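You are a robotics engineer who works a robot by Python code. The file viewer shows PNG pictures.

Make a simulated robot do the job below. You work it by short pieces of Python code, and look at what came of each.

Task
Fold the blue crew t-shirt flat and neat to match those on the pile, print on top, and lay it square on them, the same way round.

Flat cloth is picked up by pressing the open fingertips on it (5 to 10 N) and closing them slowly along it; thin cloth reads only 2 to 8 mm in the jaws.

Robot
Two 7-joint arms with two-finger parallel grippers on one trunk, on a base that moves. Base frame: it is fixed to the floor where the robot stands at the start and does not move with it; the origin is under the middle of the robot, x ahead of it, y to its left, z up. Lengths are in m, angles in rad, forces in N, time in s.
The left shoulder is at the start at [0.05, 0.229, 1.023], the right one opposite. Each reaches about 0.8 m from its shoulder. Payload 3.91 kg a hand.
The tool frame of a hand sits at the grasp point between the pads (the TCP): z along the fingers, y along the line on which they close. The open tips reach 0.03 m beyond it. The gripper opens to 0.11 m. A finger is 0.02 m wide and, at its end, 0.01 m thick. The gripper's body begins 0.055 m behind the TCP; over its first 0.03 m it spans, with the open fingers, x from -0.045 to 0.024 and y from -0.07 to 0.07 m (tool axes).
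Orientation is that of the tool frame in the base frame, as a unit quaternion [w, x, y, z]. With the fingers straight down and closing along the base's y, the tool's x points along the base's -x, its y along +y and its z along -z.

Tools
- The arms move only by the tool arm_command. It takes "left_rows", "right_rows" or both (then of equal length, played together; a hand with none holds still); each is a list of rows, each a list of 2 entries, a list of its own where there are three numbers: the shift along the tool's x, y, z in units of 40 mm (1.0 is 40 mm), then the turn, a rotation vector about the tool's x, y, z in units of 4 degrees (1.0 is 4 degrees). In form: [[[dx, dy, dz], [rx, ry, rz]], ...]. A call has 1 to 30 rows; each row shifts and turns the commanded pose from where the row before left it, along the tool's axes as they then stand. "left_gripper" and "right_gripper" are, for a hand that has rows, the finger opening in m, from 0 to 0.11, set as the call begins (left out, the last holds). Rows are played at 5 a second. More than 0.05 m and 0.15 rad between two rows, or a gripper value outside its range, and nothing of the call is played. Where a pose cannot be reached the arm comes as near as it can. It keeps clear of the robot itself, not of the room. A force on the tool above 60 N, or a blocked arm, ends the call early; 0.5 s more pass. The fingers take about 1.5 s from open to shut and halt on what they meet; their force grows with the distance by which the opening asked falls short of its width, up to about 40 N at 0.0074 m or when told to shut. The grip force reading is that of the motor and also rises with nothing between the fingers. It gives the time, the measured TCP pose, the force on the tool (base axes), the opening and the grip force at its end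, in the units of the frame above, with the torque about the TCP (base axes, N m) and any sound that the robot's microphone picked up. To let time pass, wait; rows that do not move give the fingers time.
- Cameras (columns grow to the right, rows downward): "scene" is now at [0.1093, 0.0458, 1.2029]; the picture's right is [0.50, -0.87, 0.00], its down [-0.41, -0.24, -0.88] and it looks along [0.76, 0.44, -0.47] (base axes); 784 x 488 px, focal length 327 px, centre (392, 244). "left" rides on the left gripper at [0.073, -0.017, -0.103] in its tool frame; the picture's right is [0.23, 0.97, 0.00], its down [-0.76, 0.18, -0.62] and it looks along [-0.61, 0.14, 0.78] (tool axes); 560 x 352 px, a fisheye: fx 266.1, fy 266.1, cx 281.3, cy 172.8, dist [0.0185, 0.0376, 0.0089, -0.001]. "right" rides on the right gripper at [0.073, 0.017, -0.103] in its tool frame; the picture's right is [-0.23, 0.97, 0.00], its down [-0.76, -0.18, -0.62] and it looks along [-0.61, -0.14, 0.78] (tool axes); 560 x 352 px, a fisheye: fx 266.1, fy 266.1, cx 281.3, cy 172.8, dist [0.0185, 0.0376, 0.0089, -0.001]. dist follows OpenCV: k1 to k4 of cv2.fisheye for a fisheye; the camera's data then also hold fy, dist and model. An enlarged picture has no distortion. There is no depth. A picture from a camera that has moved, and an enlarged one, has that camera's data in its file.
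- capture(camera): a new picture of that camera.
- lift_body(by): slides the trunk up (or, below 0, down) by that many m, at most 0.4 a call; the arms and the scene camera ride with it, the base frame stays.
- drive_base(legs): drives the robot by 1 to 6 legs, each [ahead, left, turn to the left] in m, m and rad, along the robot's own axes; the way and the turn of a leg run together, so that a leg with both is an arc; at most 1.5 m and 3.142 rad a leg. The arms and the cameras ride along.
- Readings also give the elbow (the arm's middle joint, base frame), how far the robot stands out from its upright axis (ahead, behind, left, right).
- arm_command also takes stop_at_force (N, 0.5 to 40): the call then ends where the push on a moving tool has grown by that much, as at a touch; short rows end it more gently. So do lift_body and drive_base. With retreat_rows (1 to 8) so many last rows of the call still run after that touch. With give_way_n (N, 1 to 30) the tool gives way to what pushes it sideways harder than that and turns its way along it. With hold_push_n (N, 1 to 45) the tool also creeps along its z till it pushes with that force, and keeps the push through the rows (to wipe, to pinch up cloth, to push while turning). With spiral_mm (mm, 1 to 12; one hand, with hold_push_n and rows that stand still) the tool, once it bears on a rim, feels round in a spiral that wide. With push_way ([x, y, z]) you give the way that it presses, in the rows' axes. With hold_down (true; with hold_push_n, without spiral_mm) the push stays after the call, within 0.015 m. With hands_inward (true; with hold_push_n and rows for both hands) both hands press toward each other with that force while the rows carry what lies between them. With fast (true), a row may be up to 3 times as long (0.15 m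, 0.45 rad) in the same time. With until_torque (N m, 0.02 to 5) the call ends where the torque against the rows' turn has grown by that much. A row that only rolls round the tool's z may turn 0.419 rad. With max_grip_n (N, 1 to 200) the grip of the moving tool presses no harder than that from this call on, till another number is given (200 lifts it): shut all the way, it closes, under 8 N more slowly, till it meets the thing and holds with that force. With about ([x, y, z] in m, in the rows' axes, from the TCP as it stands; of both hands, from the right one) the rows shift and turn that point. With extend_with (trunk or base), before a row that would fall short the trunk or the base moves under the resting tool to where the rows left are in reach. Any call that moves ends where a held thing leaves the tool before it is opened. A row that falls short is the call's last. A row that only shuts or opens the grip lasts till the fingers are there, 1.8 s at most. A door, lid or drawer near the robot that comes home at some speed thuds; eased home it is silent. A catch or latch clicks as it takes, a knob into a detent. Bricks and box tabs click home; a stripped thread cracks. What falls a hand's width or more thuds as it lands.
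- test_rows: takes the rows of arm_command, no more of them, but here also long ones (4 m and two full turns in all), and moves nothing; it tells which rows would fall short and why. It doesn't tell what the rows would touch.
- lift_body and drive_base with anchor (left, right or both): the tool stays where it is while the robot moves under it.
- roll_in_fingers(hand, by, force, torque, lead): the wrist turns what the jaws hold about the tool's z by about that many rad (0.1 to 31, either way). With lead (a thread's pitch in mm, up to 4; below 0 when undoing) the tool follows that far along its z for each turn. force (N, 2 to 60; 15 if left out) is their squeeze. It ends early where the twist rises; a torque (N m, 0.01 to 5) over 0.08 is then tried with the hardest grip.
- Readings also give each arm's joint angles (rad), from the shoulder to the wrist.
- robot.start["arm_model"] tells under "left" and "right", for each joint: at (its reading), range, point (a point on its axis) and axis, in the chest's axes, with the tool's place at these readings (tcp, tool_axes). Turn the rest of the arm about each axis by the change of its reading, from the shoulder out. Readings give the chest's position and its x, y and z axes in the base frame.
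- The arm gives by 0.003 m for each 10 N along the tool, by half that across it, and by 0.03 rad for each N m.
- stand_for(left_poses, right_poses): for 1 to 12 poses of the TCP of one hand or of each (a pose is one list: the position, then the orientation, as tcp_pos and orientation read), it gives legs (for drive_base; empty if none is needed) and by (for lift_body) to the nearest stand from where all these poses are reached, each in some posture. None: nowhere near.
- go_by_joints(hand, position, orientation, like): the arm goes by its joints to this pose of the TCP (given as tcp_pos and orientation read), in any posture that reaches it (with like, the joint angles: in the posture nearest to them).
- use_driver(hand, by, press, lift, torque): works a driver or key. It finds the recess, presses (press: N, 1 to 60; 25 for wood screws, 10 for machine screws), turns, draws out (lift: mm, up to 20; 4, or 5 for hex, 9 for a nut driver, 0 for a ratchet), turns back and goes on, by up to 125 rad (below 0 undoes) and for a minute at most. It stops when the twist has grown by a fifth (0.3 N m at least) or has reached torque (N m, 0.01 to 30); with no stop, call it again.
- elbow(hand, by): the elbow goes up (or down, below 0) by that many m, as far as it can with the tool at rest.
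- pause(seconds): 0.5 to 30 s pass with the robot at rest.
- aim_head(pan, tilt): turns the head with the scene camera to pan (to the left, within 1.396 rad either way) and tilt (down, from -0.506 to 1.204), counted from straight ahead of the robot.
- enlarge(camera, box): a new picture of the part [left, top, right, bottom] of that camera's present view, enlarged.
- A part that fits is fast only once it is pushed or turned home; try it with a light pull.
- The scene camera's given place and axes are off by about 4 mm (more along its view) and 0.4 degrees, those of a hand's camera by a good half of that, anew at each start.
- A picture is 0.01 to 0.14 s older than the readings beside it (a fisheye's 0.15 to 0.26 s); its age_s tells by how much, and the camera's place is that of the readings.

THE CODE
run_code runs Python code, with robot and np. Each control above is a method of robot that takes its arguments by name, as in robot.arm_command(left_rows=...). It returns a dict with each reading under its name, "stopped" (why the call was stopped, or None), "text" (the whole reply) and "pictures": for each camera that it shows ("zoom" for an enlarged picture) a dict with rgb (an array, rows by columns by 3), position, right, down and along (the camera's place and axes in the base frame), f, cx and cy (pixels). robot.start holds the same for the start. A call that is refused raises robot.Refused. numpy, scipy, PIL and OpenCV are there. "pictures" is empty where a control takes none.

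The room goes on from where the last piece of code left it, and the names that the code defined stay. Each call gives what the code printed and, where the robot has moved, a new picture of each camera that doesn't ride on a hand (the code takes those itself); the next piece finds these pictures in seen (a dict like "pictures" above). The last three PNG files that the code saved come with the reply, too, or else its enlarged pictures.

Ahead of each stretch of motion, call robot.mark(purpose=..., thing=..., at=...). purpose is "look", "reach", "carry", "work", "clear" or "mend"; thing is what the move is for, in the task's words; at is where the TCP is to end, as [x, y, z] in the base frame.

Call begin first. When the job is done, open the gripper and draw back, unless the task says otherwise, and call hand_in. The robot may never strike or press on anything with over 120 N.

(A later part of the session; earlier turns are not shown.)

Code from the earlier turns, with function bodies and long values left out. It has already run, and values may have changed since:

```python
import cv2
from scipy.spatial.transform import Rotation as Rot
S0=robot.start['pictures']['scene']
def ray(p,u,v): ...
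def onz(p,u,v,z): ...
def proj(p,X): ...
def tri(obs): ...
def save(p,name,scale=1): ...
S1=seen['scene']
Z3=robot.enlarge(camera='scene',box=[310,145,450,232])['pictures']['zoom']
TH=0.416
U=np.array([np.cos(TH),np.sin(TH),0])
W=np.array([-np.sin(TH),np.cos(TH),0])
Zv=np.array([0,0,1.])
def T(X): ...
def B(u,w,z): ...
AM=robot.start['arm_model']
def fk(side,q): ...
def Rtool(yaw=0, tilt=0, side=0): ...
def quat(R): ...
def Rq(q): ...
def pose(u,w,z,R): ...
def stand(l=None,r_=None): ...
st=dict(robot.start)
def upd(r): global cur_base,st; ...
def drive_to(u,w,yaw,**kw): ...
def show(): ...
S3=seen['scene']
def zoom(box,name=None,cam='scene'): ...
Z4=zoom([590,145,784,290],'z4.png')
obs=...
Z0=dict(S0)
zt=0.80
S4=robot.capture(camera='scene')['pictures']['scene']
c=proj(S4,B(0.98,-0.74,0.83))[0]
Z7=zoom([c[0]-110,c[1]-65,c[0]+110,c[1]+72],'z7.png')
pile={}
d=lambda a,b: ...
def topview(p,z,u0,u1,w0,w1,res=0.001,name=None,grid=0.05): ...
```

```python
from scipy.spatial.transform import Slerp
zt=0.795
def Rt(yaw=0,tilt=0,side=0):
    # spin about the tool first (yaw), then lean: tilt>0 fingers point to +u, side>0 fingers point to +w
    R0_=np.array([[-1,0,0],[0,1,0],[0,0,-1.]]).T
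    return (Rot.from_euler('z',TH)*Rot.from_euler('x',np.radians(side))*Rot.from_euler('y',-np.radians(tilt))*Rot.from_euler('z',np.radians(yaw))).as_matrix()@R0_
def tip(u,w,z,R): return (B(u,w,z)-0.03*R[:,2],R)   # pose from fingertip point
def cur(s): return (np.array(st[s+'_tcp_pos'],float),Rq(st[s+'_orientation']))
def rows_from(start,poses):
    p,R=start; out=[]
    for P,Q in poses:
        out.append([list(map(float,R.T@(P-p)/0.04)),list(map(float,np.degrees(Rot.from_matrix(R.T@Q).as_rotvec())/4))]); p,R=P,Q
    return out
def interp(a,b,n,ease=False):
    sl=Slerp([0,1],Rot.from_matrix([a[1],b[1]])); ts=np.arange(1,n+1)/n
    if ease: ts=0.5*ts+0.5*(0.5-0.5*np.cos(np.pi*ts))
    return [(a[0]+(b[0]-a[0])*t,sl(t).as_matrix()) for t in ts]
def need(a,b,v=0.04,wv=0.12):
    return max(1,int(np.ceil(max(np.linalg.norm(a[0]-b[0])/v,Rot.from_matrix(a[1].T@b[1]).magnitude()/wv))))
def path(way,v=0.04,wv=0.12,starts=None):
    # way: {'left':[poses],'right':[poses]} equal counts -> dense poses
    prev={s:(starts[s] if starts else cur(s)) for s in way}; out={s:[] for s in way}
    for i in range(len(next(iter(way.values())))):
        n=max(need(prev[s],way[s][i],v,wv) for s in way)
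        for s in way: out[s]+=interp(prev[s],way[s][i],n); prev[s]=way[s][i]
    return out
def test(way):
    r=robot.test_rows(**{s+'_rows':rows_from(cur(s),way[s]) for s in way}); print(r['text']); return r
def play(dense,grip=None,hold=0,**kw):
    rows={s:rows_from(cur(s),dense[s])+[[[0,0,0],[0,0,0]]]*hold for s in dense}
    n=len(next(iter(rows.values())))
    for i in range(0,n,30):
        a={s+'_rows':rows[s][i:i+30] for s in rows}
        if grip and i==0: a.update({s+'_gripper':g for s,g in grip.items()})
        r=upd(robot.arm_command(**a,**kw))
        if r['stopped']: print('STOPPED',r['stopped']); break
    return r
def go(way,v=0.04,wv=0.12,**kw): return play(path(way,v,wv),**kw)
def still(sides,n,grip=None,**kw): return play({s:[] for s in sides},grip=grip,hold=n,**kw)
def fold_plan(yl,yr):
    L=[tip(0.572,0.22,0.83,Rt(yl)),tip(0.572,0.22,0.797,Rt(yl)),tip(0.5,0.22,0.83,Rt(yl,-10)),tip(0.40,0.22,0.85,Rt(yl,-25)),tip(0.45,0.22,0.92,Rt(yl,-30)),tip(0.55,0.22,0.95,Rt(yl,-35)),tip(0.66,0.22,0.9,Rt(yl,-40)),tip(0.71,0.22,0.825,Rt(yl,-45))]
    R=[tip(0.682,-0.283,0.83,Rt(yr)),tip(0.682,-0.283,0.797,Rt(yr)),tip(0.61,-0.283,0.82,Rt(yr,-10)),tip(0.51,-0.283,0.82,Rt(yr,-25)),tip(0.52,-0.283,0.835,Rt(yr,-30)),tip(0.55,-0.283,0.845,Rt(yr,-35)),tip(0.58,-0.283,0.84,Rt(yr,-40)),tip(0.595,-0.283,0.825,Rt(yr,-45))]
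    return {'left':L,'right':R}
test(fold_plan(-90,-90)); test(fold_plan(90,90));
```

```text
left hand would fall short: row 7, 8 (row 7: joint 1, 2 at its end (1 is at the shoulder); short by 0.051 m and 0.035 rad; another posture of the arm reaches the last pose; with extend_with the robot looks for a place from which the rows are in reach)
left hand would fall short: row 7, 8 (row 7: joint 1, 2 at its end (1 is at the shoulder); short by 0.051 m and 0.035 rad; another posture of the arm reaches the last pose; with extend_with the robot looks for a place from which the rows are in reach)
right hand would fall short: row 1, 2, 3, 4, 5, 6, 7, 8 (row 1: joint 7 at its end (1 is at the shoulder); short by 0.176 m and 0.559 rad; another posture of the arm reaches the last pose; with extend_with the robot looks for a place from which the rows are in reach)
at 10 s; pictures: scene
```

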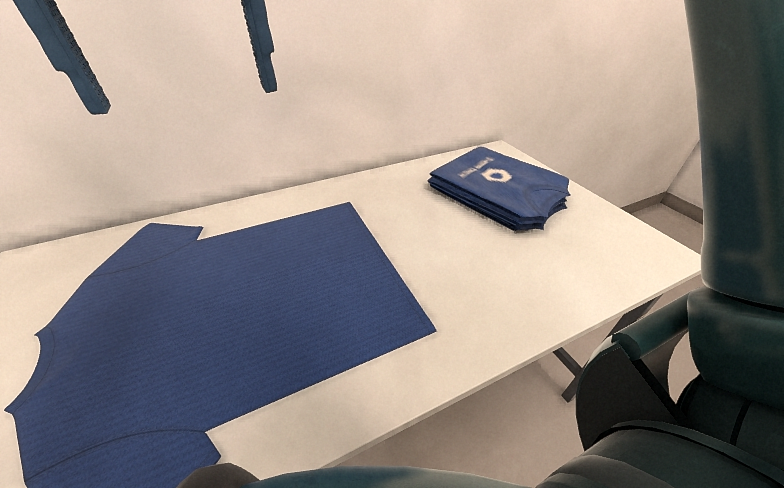

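```python
from scipy.optimize import least_squares
def chest(base=None,cz=None):
    if base is None: x,y,h=st['robot x, y, heading']; c=np.array(st['chest position'],float); 
    else: c=B(base[0],base[1],0); h=TH+np.radians(base[2]); c[2]=st['chest position'][2]
    if cz: c=c.copy(); c[2]=cz
    return c,Rot.from_euler('z',h).as_matrix()
LIM={s:np.array(AM[s]['range']) for s in AM}
def ik(s,P,q0,ch=None,wq=0.002,iters=60):
    c,Rc=ch or chest(); p=Rc.T@(P[0]-c); R=Rc.T@P[1]; q=np.array(q0,float); lo,hi=LIM[s].T; mid=(lo+hi)/2; half=(hi-lo)/2
    for it in range(iters):
        x,Rx,pp,aa=fk(s,q)
        e=np.r_[p-x,0.3*Rot.from_matrix(R@Rx.T).as_rotvec()]
        J=np.r_[np.cross(aa,x-pp).T,0.3*aa.T]
        Jp=J.T@np.linalg.inv(J@J.T+1e-4*np.eye(6))
        g=-((q-mid)/half)**5*0.15
        dq=Jp@e+(np.eye(7)-Jp@J)@g*(it<iters-8)
        dq*=min(1,0.3/max(1e-9,np.abs(dq).max())); q=np.clip(q+dq,lo,hi)
    x,Rx,pp,aa=fk(s,q)
    err=np.linalg.norm(np.r_[p-x,0.3*Rot.from_matrix(R@Rx.T).as_rotvec()])
    return q,err,np.min(np.minimum(q-lo,hi-q)),T(c+Rc@pp[3])
def track(s,poses,q0,ch=None,verbose=True):
    q=q0;worst=0;mm=9
    for P in poses:
        q,e,m,el=ik(s,P,q,ch,iters=30); worst=max(worst,e);mm=min(mm,m)
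        if verbose: print(s[0],q.round(2),'err %.4f margin %.2f'%(e,m),'elbow',el.round(2))
    return worst,mm,q
def sols(s,P,ch=None,n=30):
    rng=np.random.default_rng(0); out=[]
    for i in range(n):
        q,e,m,el=ik(s,P,rng.uniform(*LIM[s].T)*0.8,ch)
        if e<1e-3 and not any(np.abs(q-o[0]).max()<0.5 for o in out): out.append((q,m,el))
    return sorted(out,key=lambda o:-o[1])
for yl in(-90,90):
  pl=fold_plan(yl,yl)
  for s in('left','right'):
    for q,m,el in sols(s,pl[s][0]):
        w_,mm,qe=track(s,pl[s],q,verbose=False); print(yl,s,q.round(2),round(m,2),el.round(2),'path',round(w_,3),round(mm,2))
```

```text
-90 left [ 0.46  1.04 -0.82  2.24 -2.12  1.65  2.54] 0.27 [0.39 0.46 1.04] path 0.0 0.03
-90 left [ 0.96  1.15 -1.4   2.24  1.14 -1.42 -0.47] 0.27 [0.42 0.47 1.1 ] path 0.0 0.03
-90 left [ 0.4   1.01 -0.74  2.24  1.   -1.69 -0.62] 0.27 [0.38 0.45 1.03] path 0.0 0.03
-90 left [ 1.78  1.03 -2.34  2.24  1.27 -1.05 -0.32] 0.23 [0.47 0.46 1.21] path 0.0 0.03
-90 left [-1.03  2.46  0.33  2.24  1.36 -0.64 -0.18] 0.1 [0.52 0.39 1.29] path 0.24 0.0
-90 left [-1.11  2.31  0.47  2.24 -1.81  0.8   2.9 ] 0.04 [0.5  0.42 1.26] path 0.24 0.0
-90 right [ 1.18  0.96 -1.51  1.83 -1.85  1.39 -0.67] 0.62 [ 0.48 -0.5   1.11] path 0.0 0.29
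-90 right [ 0.75  0.86 -0.94  1.83  1.08 -1.66  2.36] 0.35 [ 0.46 -0.48  1.03] path 0.0 0.27
90 left [ 0.94  1.15 -1.38  2.24 -2.01  1.43 -0.48] 0.27 [0.42 0.47 1.1 ] path 0.0 0.03
90 left [ 0.41  1.01 -0.75  2.24  1.   -1.69  2.52] 0.27 [0.38 0.45 1.03] path 0.0 0.03
90 left [-1.12  2.31  0.48  2.24  1.33 -0.8   2.9 ] 0.03 [0.5  0.42 1.26] path 0.24 0.0
90 right [ 1.39  0.95 -1.77  1.83 -1.77  1.27  2.5 ] 0.5 [ 0.5  -0.5   1.14] path 0.0 0.32
90 right [ 0.84  0.9  -1.06  1.83 -2.01  1.59  2.39] 0.41 [ 0.46 -0.49  1.05] path 0.0 0.32
90 right [ 0.81  0.88 -1.01  1.83  1.11 -1.62 -0.76] 0.39 [ 0.46 -0.49  1.05] path 0.0 0.25
90 right [-1.15  2.52  0.5   1.83 -1.35  0.72  2.49] 0.0 [ 0.54 -0.43  1.27] path 0.123 0.0
at 10 s; pictures: none, as the robot has not moved
```

```python
def gbj(s,P,like=None):
    kw={} if like is None else {'like':list(map(float,like))}
    return upd(robot.go_by_joints(hand=s,position=list(map(float,P[0])),orientation=list(map(float,quat(P[1]))),**kw))
def mark(p,t,P): robot.mark(purpose=p,thing=t,at=list(map(float,P[0])))
def cap(c): return robot.capture(camera=c)['pictures'][c]
def hands(scale=1.5):
    global Lp,Rp
    Lp=cap('left');Rp=cap('right'); save(Lp,'l.png',scale); save(Rp,'r.png',scale)
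PL=tip(0.574,0.222,0.83,Rt(-90)); PR=tip(0.684,-0.283,0.83,Rt(-90))
mark('reach','near sleeve and hem corner of the blue t-shirt',PL)
upd(robot.aim_head(pan=0.0,tilt=0.8))
gbj('left',tip(0.574,0.235,0.90,Rt(-90)),[0.7,1.1,-1.1,2.3,1.05,-1.55,-0.55])
go({'left':[PL],'right':[PR]},grip={'left':0.055,'right':0.055})
show(); hands()
```

```text
base [ 0.251 -0.029] 0.1 chest z 1.1801 stopped None t 17.8
left tcp [0.5739 0.2222 0.8602] z [-0.  0. -1.] y [ 1.  0. -0.] F [-0.2  0.2  0.1] open 0.0546 gf 0.2 
    q [0.674, 1.119, -1.059, 2.238, 1.094, -1.543, -0.538] elbow [0.4  0.47 1.07]
right tcp [ 0.6844 -0.284   0.8598] z [-0. -0. -1.] y [ 1. -0. -0.] F [0.5 0.1 0.1] open 0.0546 gf 0.1 
    q [1.716, 0.853, -2.194, 1.822, -1.606, 1.052, -0.621] elbow [ 0.52 -0.48  1.2 ]
at 18 s; pictures: scene, l.png, r.png
```

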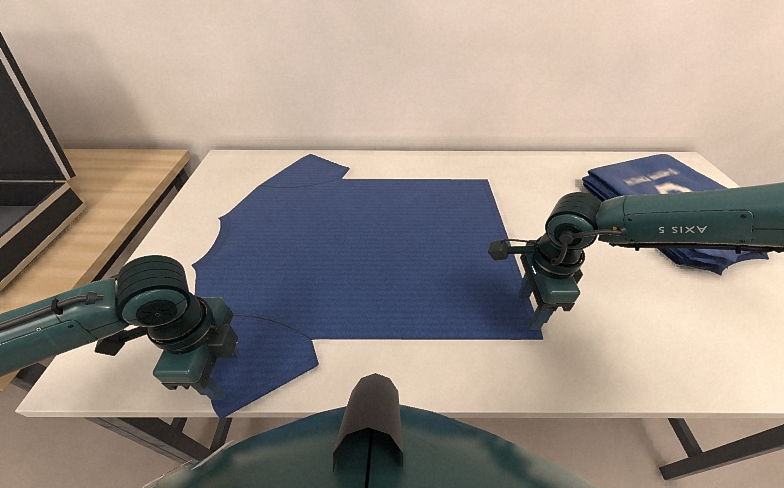

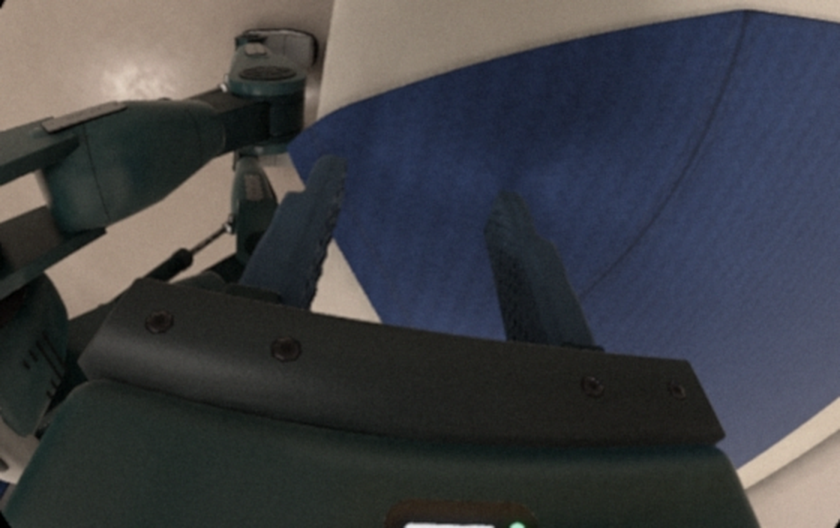

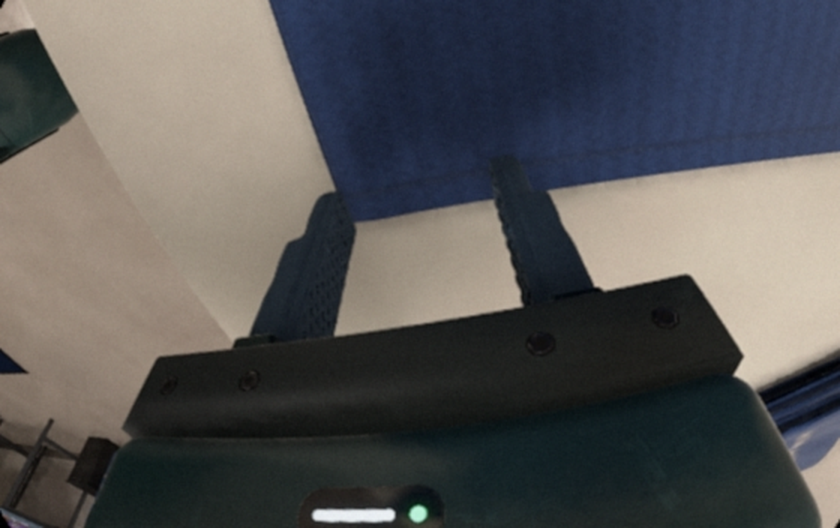

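```python
S5=seen['scene']
for z in (0.795,0.80):
    print(z,'hem corner',T(onz(Rp,355/1.5,222/1.5,z)).round(4),'side',T(onz(Rp,270/1.5,0,z)).round(4),'hem',T(onz(Rp,835/1.5,152/1.5,z)).round(4))
    print('tip',T(onz(Lp,288/1.5,150/1.5,z)).round(4),'kink',T(onz(Lp,345/1.5,105/1.5,z)).round(4),'shoulder',T(onz(Lp,746/1.5,10/1.5,z)).round(4),'opening',T(onz(Lp,380/1.5,320/1.5,z)).round(4),'table edge',T(onz(Lp,325/1.5,60/1.5,z)).round(4))
print(tri([(Rp,355/1.5,222/1.5),(S5,543,339)]),T(tri([(Rp,355/1.5,222/1.5),(S5,543,339)])[0]))
print(T(tri([(Lp,288/1.5,150/1.5),(S5,221,418)])[0]))
topview(S5,0.797,0.48,1.32,-0.4,0.5,0.001,'top.png');
```

```text
0.795 hem corner [ 0.6433 -0.3107  0.795 ] side [ 0.6421 -0.1993  0.795 ] hem [ 0.9302 -0.318   0.795 ]
tip [0.5122 0.2138 0.795 ] kink [0.5357 0.24   0.795 ] shoulder [0.6951 0.337  0.795 ] opening [0.5731 0.1128 0.795 ] table edge [0.5243 0.258  0.795 ]
0.8 hem corner [ 0.645  -0.3077  0.8   ] side [ 0.6439 -0.1997  0.8   ] hem [ 0.9234 -0.3148  0.8   ]
tip [0.5135 0.2162 0.8   ] kink [0.5363 0.2416 0.8   ] shoulder [0.691  0.3357 0.8   ] opening [0.5726 0.1182 0.8   ] table edge [0.5253 0.2591 0.8   ]
(array([ 0.71293661, -0.01692602,  0.79999328]), [np.float64(0.003546186620077829), np.float64(0.0035461866200776552)]) [ 0.64529227 -0.30358359  0.79999328]
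[0.51539998 0.22057855 0.80850707]
at 18 s; pictures: top.png
```

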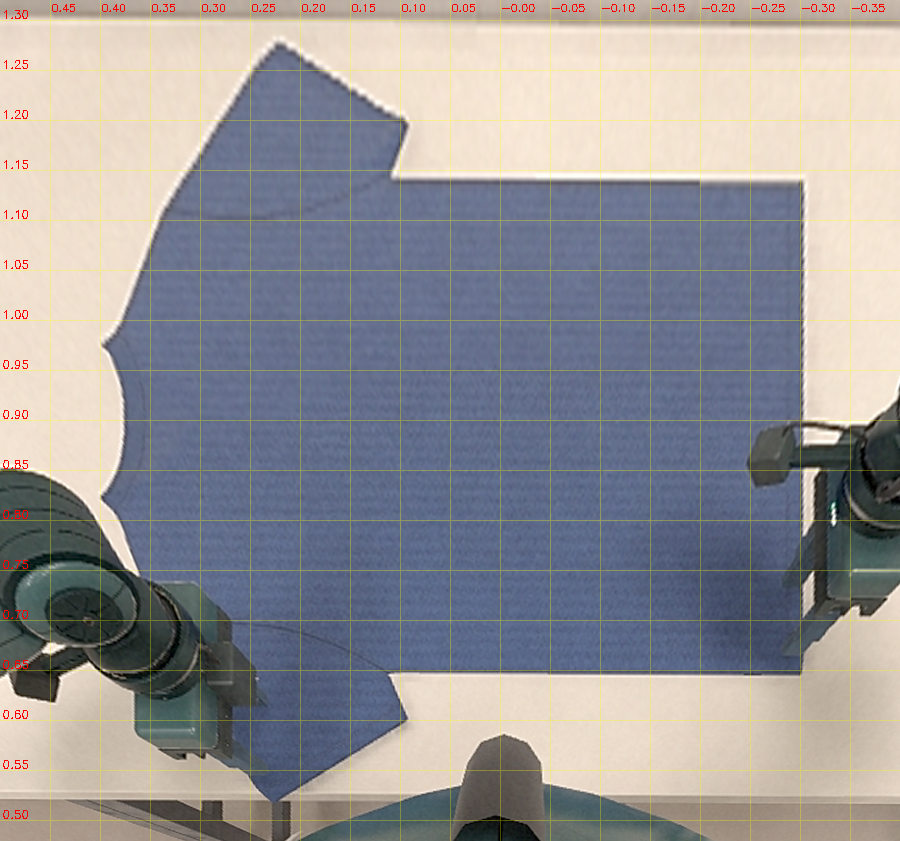

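```python
PL=tip(0.569,0.222,0.803,Rt(-90)); PR=tip(0.682,-0.286,0.803,Rt(-90))
mark('reach','near sleeve and hem corner of the blue t-shirt',PL)
r=go({'left':[PL],'right':[PR]},v=0.01,stop_at_force=4)
show()
r=still(['left','right'],6,hold_push_n=7)
print(r['text'][:400]); show(); hands()
```

```text
STOPPED stopped in row 3 (left hand): the force on the tool changed by as much as was asked; the commanded pose now lies on the row's line, as far along as the tool got
base [ 0.251 -0.029] 0.1 chest z 1.1818 stopped stopped in row 3 (left hand): the force on the tool changed by as much as was asked; the commanded pose now lies on the row's line, as far along as the tool got t 19.7
left tcp [0.5704 0.222  0.8357] z [ 0.  0. -1.] y [ 1. -0.  0.] F [ 0.6 -0.1  1. ] open 0.0549 gf 0.0 
    q [0.625, 1.107, -1.093, 2.204, 1.026, -1.485, -0.552] elbow [0.4  0.47 1.06]
right tcp [ 0.682  -0.2857  0.8349] z [-0. -0. -1.] y [ 1. -0. -0.] F [0.5 0.2 0.1] open 0.0546 gf 0.2 
    q [1.628, 0.848, -2.169, 1.791, -1.662, 1.025, -0.616] elbow [ 0.52 -0.48  1.18]
time_s: 21.0
left_tcp_pos: [0.4317, 0.4335, 0.835]
left_orientation: [0.001, 0.548, 0.837, 0.003]
left_force: [-0.1, 0.4, 6.7]
left_mean force: [0.22, 0.46, 5.17]
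left_wrist_torque: [0.02, -0.06, 0.02]
left_opening: 0.0546
left_finger_force: 0.1
left_joint angles: [0.621, 1.107, -1.094, 2.204, 1.019, -1.48, -0.55]
left_elbow: [0.1771, 0.589, 1.0619]
right_tcp_pos: [0.7393, 0.0143, 0.8334]
right_or
base [ 0.251 -0.029] 0.1 chest z 1.1822 stopped None t 21.0
left tcp [0.5701 0.2221 0.835 ] z [ 0.01  0.   -1.  ] y [ 1.   -0.    0.01] F [0.1 0.4 6.7] open 0.0546 gf 0.1 
    q [0.621, 1.107, -1.094, 2.204, 1.019, -1.48, -0.55] elbow [0.4  0.47 1.06]
right tcp [ 0.682  -0.2857  0.8334] z [ 0.01 -0.   -1.  ] y [ 1.   -0.    0.01] F [ 0.4 -0.8  6.7] open 0.0546 gf 0.1 
    q [1.623, 0.848, -2.169, 1.791, -1.672, 1.018, -0.611] elbow [ 0.52 -0.48  1.18]
at 21 s; pictures: scene, l.png, r.png
```

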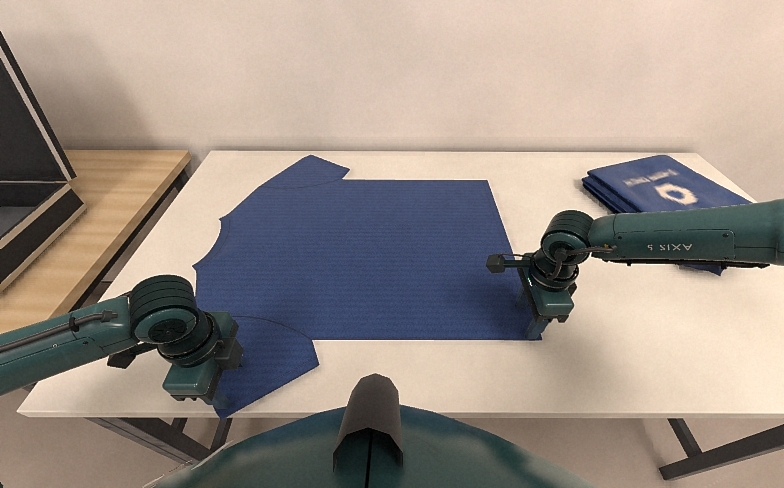

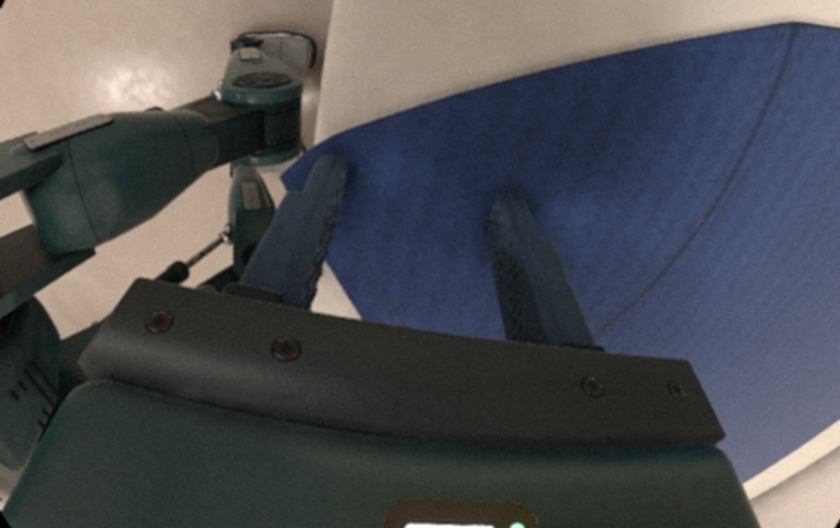

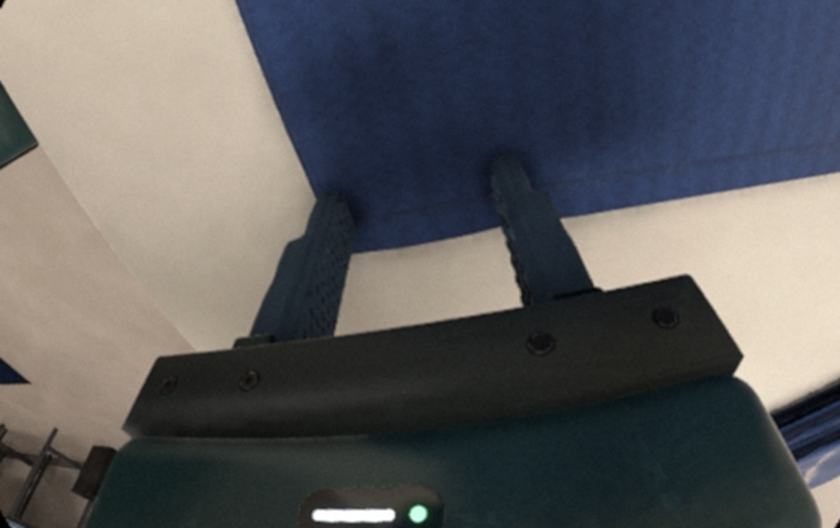

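```python
mark('reach','pinch the blue t-shirt',cur('left'))
for g in (0.042,0.028):
    r=still(['left','right'],2,grip={'left':g,'right':g},hold_push_n=7)
show(); hands()
```

```text
base [ 0.251 -0.029] 0.1 chest z 1.1822 stopped None t 24.4
left tcp [0.5701 0.2217 0.835 ] z [ 0.01 -0.01 -1.  ] y [ 1.   -0.01  0.01] F [ 1.  -1.   7.2] open 0.0277 gf 1.4 
    q [0.618, 1.112, -1.091, 2.206, 1.023, -1.468, -0.553] elbow [0.4  0.47 1.06]
right tcp [ 0.6822 -0.2856  0.8336] z [ 0.01  0.01 -1.  ] y [1.   0.   0.01] F [1.2 0.9 5.4] open 0.0269 gf 0.2 
    q [1.621, 0.853, -2.166, 1.791, -1.67, 1.014, -0.618] elbow [ 0.52 -0.48  1.18]
at 24 s; pictures: scene, l.png, r.png
```

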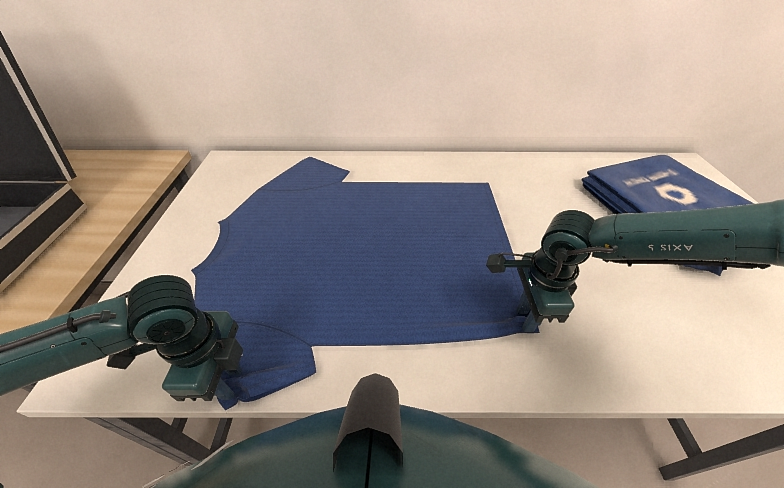

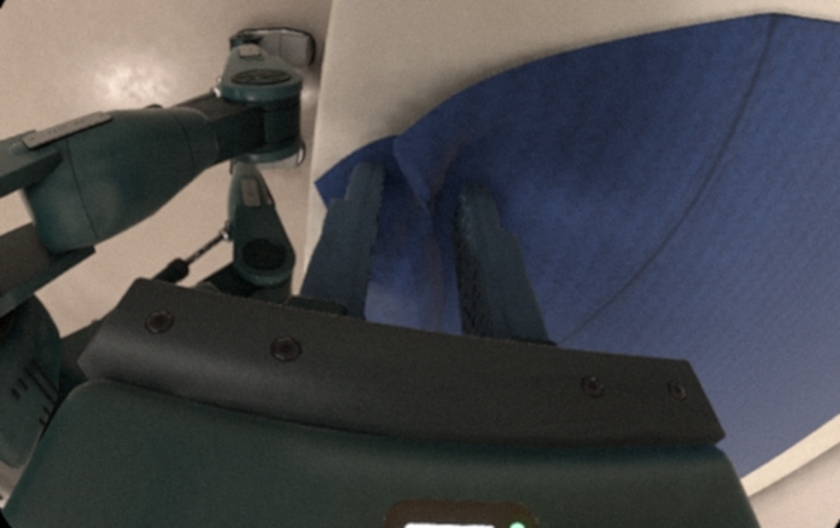

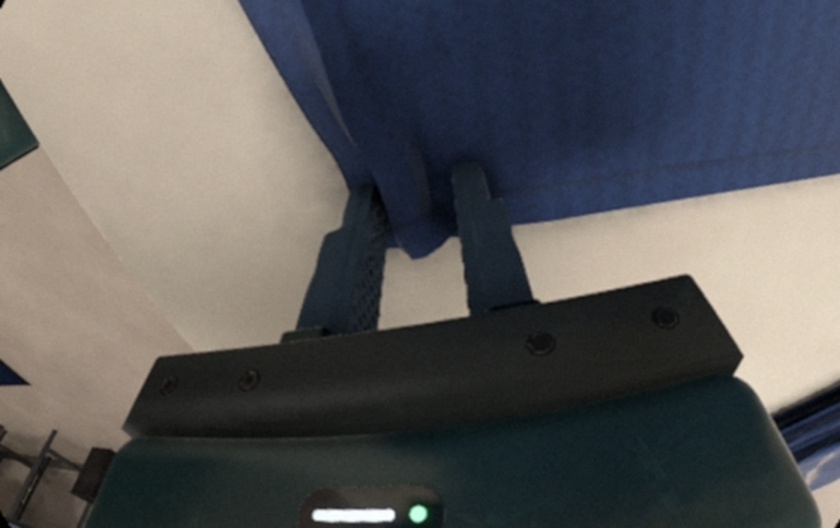

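```python
r=still(['left','right'],2,grip={'left':0.015,'right':0.015},hold_push_n=6)
r=still(['left','right'],4,grip={'left':0.0,'right':0.0},hold_push_n=5)
show(); hands()
```

```text
base [ 0.251 -0.029] 0.1 chest z 1.1821 stopped None t 31.4
left tcp [0.57   0.2216 0.8352] z [ 0.   -0.01 -1.  ] y [ 1.   -0.01  0.  ] F [0.1 0.4 5.4] open 0.0039 gf 9.5 
    q [0.621, 1.107, -1.091, 2.204, 1.026, -1.478, -0.553] elbow [0.4  0.47 1.06]
right tcp [ 0.6821 -0.2854  0.8338] z [ 0.  0. -1.] y [1. 0. 0.] F [-0.3  1.3  4.2] open 0.0034 gf 39.8 
    q [1.62, 0.853, -2.162, 1.791, -1.67, 1.018, -0.62] elbow [ 0.52 -0.48  1.18]
at 32 s; pictures: scene, l.png, r.png
```

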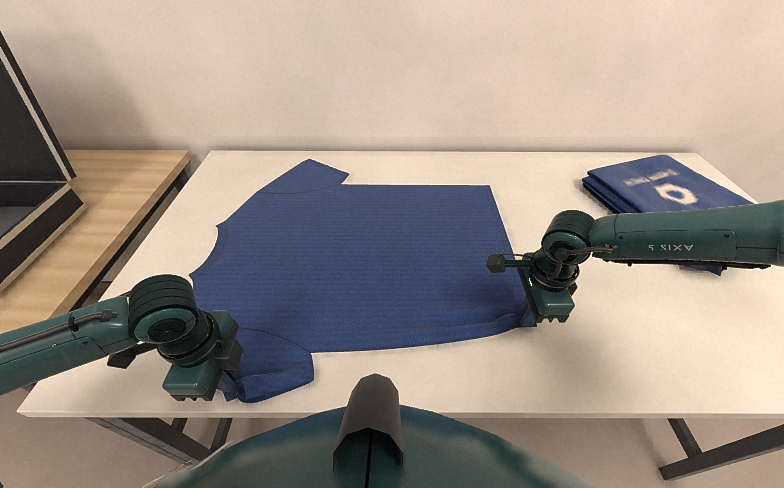

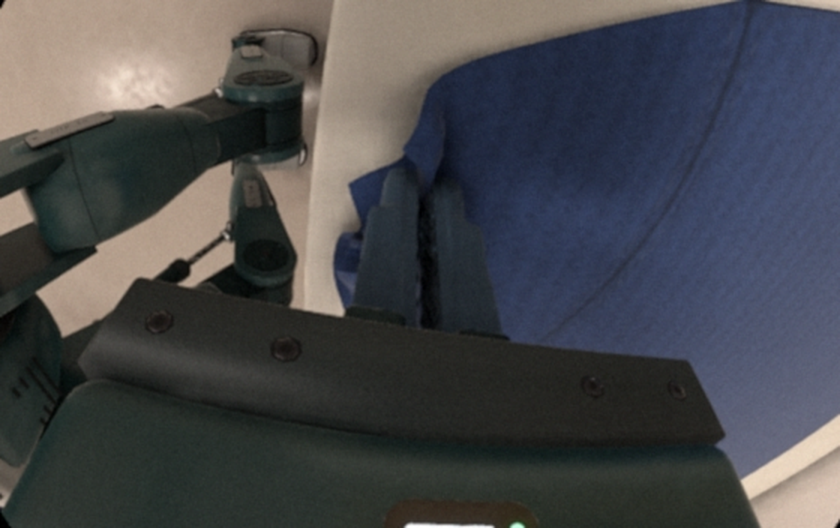

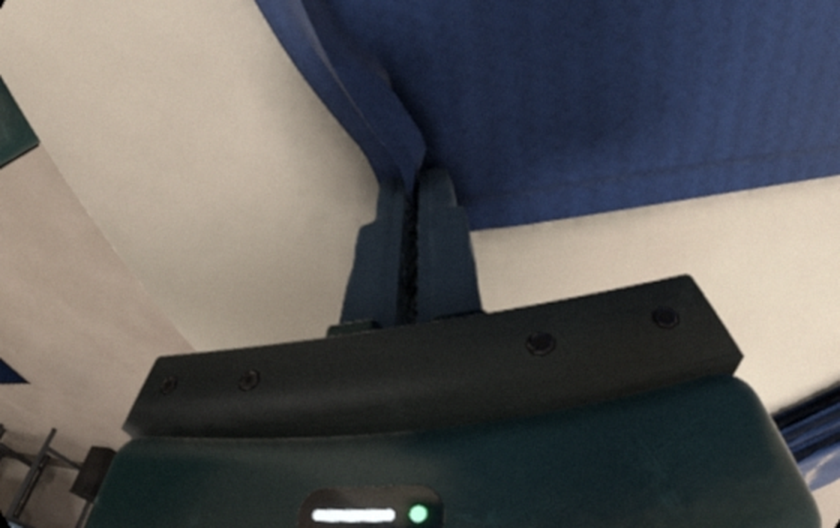

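```python
L=[tip(0.555,0.222,0.822,Rt(-90,-4)),tip(0.385,0.222,0.845,Rt(-90,-36)),tip(0.44,0.222,0.925,Rt(-90,-36)),tip(0.55,0.222,0.955,Rt(-90,-38)),tip(0.66,0.222,0.9,Rt(-90,-42)),tip(0.70,0.222,0.825,Rt(-90,-45))]
R=[tip(0.667,-0.286,0.818,Rt(-90,-4)),tip(0.495,-0.286,0.822,Rt(-90,-20)),tip(0.505,-0.286,0.838,Rt(-90,-28)),tip(0.54,-0.286,0.85,Rt(-90,-35)),tip(0.575,-0.286,0.84,Rt(-90,-42)),tip(0.585,-0.286,0.825,Rt(-90,-45))]
test({'left':L,'right':R})
track('left',L,st['left_joint angles']);track('right',R,st['right_joint angles']);
```

```text
every row is in reach
l [ 0.77  1.13 -1.2   2.23  1.15 -1.51 -0.52] err 0.0000 margin 0.28 elbow [0.41 0.47 1.08]
l [ 0.77  1.23 -1.4   2.37  1.54 -1.62 -0.44] err 0.0000 margin 0.14 elbow [0.39 0.48 1.1 ]
l [ 1.18  1.21 -1.46  2.32  1.87 -1.76 -0.43] err 0.0000 margin 0.19 elbow [0.42 0.48 1.14]
l [ 1.53  0.98 -1.69  1.89  2.03 -1.83 -0.62] err 0.0000 margin 0.17 elbow [0.49 0.45 1.17]
l [ 1.48  0.63 -1.83  1.24  2.01 -1.87 -0.97] err 0.0000 margin 0.13 elbow [0.56 0.37 1.15]
l [ 1.29  0.35 -1.77  0.65  1.88 -1.93 -1.26] err 0.0000 margin 0.08 elbow [0.59 0.29 1.09]
r [ 1.4   0.94 -1.82  1.81 -1.71  1.27 -0.67] err 0.0000 margin 0.70 elbow [ 0.5  -0.5   1.14]
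r [ 1.2   1.16 -1.73  2.21 -1.69  1.43 -0.51] err 0.0000 margin 0.30 elbow [ 0.43 -0.54  1.13]
r [ 1.22  1.09 -1.69  2.09 -1.52  1.54 -0.58] err 0.0000 margin 0.43 elbow [ 0.45 -0.53  1.12]
r [ 1.31  0.98 -1.74  1.87 -1.35  1.63 -0.69] err 0.0000 margin 0.38 elbow [ 0.49 -0.5   1.13]
r [ 1.35  0.82 -1.83  1.58 -1.23  1.69 -0.83] err 0.0000 margin 0.32 elbow [ 0.52 -0.47  1.13]
r [ 1.33  0.75 -1.87  1.45 -1.19  1.7  -0.9 ] err 0.0000 margin 0.30 elbow [ 0.53 -0.46  1.12]
at 32 s; pictures: scene
```

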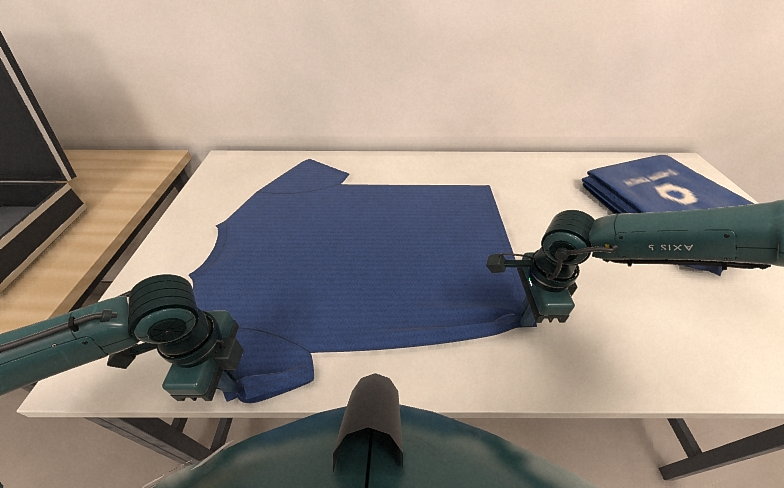

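```python
mark('work','draw the blue t-shirt nearer and fold its near side in',L[1])
r=go({'left':L[:2],'right':R[:2]},v=0.016)
show(); hands()
S=cap('scene'); topview(S,0.802,0.42,1.2,-0.4,0.5,0.001,'top.png');
```

```text
base [ 0.251 -0.029] 0.1 chest z 1.181 stopped None t 35.4
left tcp [0.4026 0.2225 0.8677] z [-0.59 -0.   -0.81] y [ 0.81  0.   -0.59] F [ 0.9  0.  -0.1] open 0.0039 gf 8.7 
    q [0.522, 1.21, -1.129, 2.37, 1.503, -1.705, -0.443] elbow [0.37 0.48 1.08]
right tcp [ 0.5041 -0.2862  0.8482] z [-0.34 -0.   -0.94] y [ 0.94  0.   -0.34] F [0.5 0.1 0.6] open 0.0034 gf 39.9 
    q [1.571, 1.089, -2.173, 2.211, -1.618, 1.244, -0.492] elbow [ 0.46 -0.53  1.17]
at 36 s; pictures: scene, l.png, r.png, top.png
```

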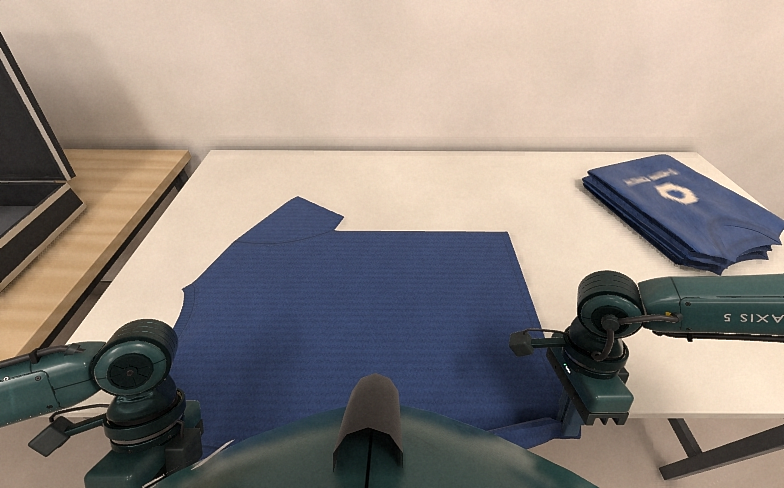

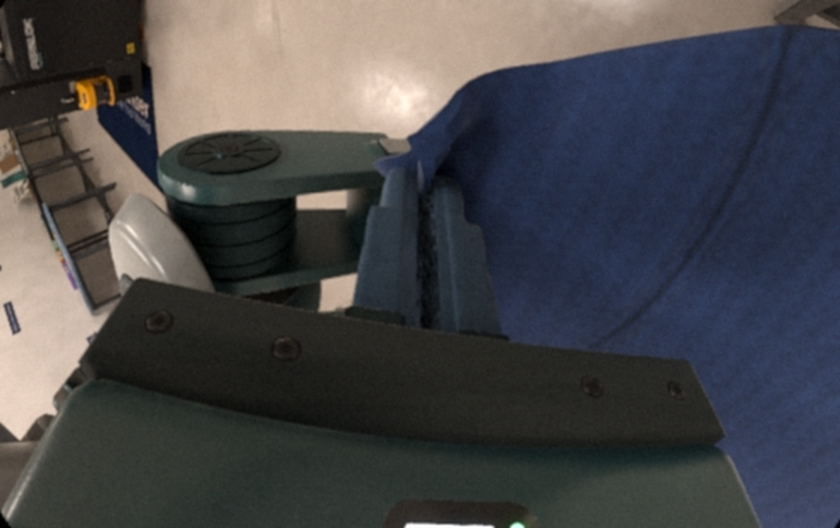

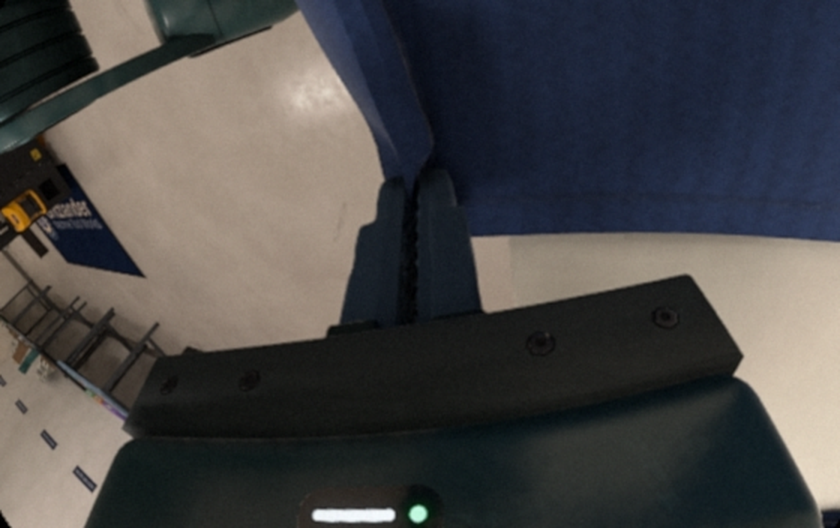

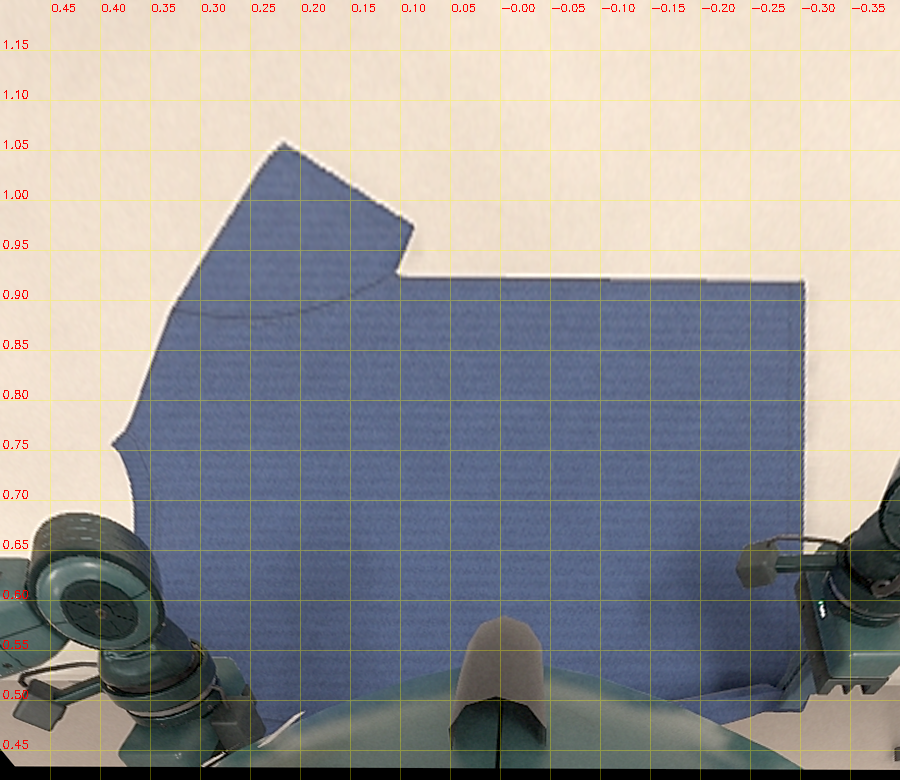

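```python
uf=0.547
phis=np.radians([35,55,75,95,115,135,152])
L=[tip(uf-0.160*np.cos(p),0.222,0.806+0.152*np.sin(p),Rt(-90,-36-9*i/6)) for i,p in enumerate(phis)]
R=[tip(uf-0.052*np.cos(p),-0.286,0.812+0.048*np.sin(p),Rt(-90,-23-22*i/6)) for i,p in enumerate(phis)]
mark('work','fold the near side of the blue t-shirt in',L[-1])
r=go({'left':L,'right':R},v=0.02)
show(); hands()
S=cap('scene'); topview(S,0.806,0.42,1.2,-0.4,0.5,0.001,'top.png');
```

```text
base [ 0.251 -0.029] 0.1 chest z 1.1823 stopped None t 40.9
left tcp [0.7096 0.2209 0.8986] z [-0.71  0.   -0.71] y [ 0.71  0.   -0.71] F [ 0.2 -0.1  0.1] open 0.0039 gf 8.6 
    q [1.421, 0.487, -1.841, 0.935, 2.0, -1.934, -1.115] elbow [0.58 0.33 1.13]
right tcp [ 0.6148 -0.2857  0.8546] z [-0.71 -0.   -0.71] y [ 0.71 -0.   -0.71] F [ 0.2 -0.5  1. ] open 0.0034 gf 40.0 
    q [1.466, 0.693, -2.054, 1.419, -1.068, 1.641, -0.949] elbow [ 0.55 -0.44  1.15]
at 42 s; pictures: scene, l.png, r.png, top.png
```

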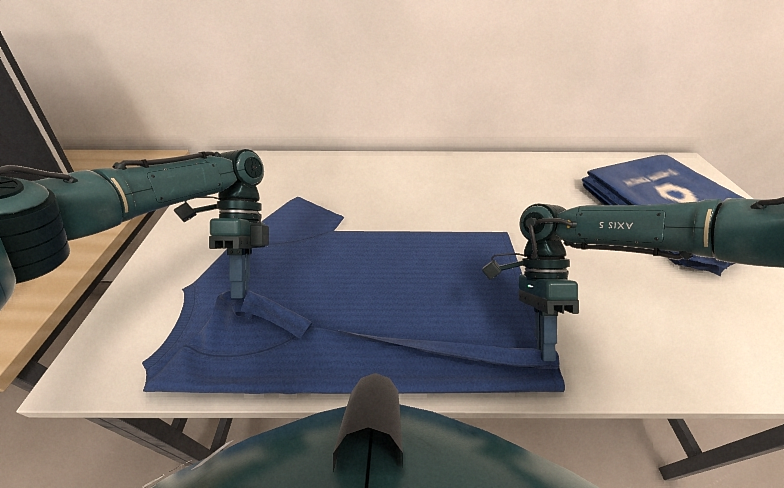

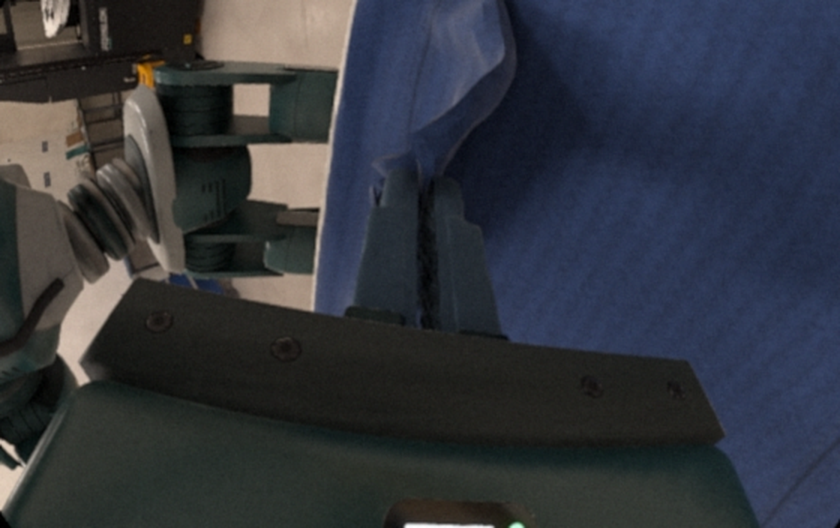

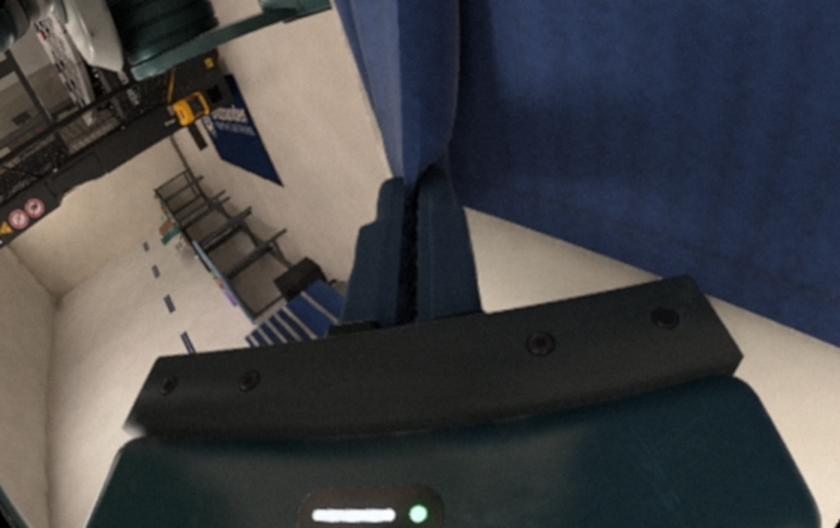

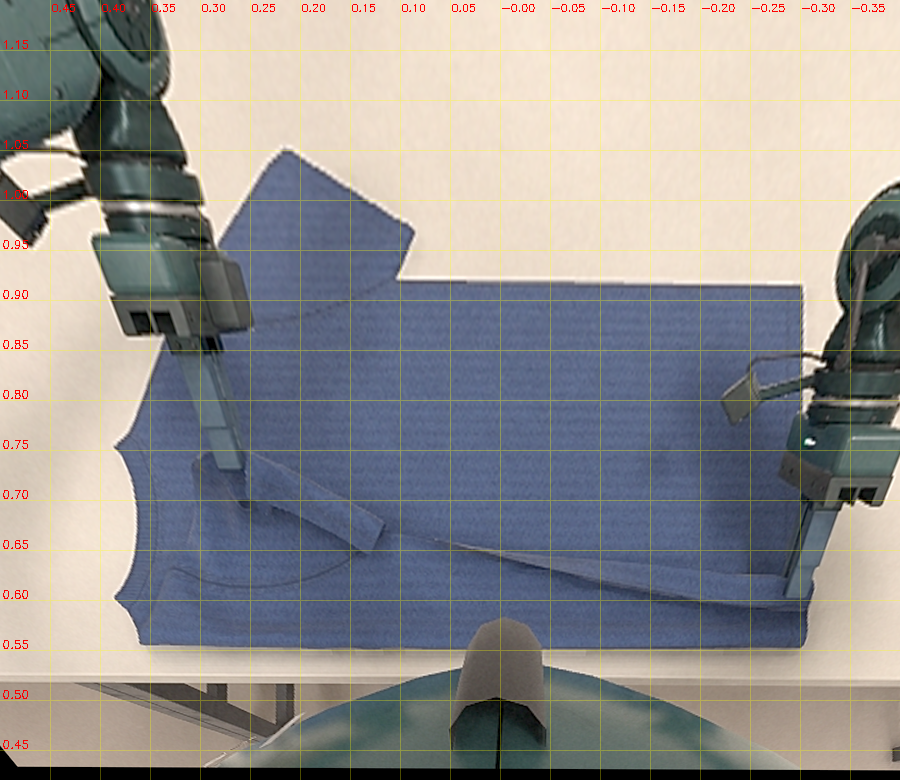

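```python
zoom([130,260,360,404],'z1.png'); zoom([400,290,590,409],'z2.png');
```

```text
at 42 s; pictures: z1.png, z2.png
```

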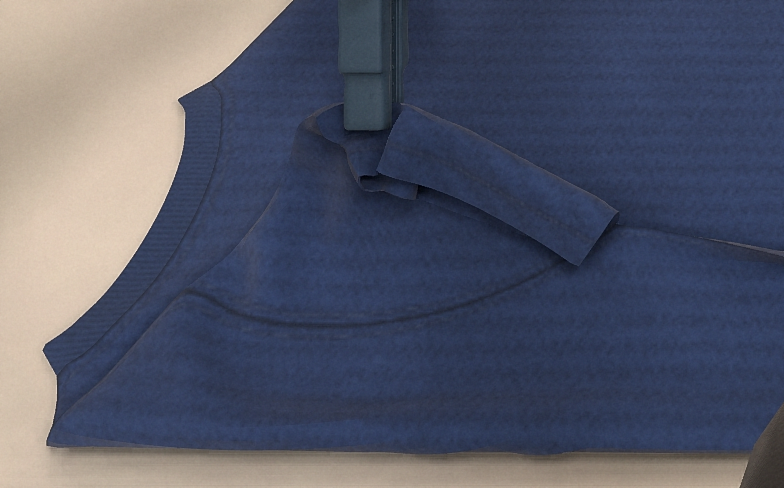

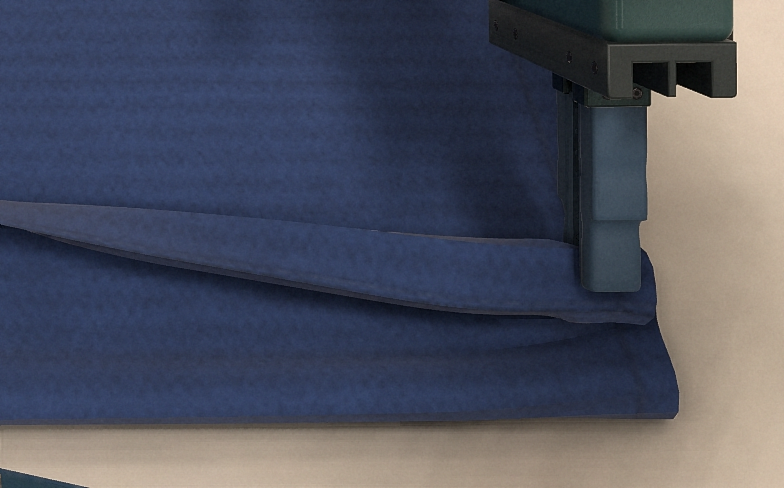

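```python
L=[tip(0.703,0.222,0.835,Rt(-90,-45))]; R=[tip(0.593,-0.286,0.832,Rt(-90,-45))]
mark('work','fold the near side of the blue t-shirt in',L[-1])
go({'left':L,'right':R},v=0.012)
mark('clear','blue t-shirt',L[-1])
r=still(['left','right'],4,grip={'left':0.055,'right':0.05})
show(); hands()
zoom([130,230,590,410],'z1.png');
```

```text
base [ 0.251 -0.029] 0.1 chest z 1.1823 stopped None t 44.4
left tcp [0.7244 0.2228 0.8557] z [-0.71 -0.   -0.71] y [ 0.71 -0.   -0.71] F [ 0.5  0.1 -0.2] open 0.0549 gf 0.1 
    q [1.325, 0.363, -1.84, 0.67, 1.944, -1.92, -1.265] elbow [0.59 0.29 1.1 ]
right tcp [ 0.6141 -0.2867  0.8533] z [-0.71 -0.   -0.71] y [ 0.71 -0.   -0.71] F [ 0.2 -0.4  1.1] open 0.0498 gf 0.1 
    q [1.464, 0.695, -2.056, 1.422, -1.073, 1.637, -0.953] elbow [ 0.55 -0.44  1.15]
at 44 s; pictures: scene, l.png, r.png, z1.png
```

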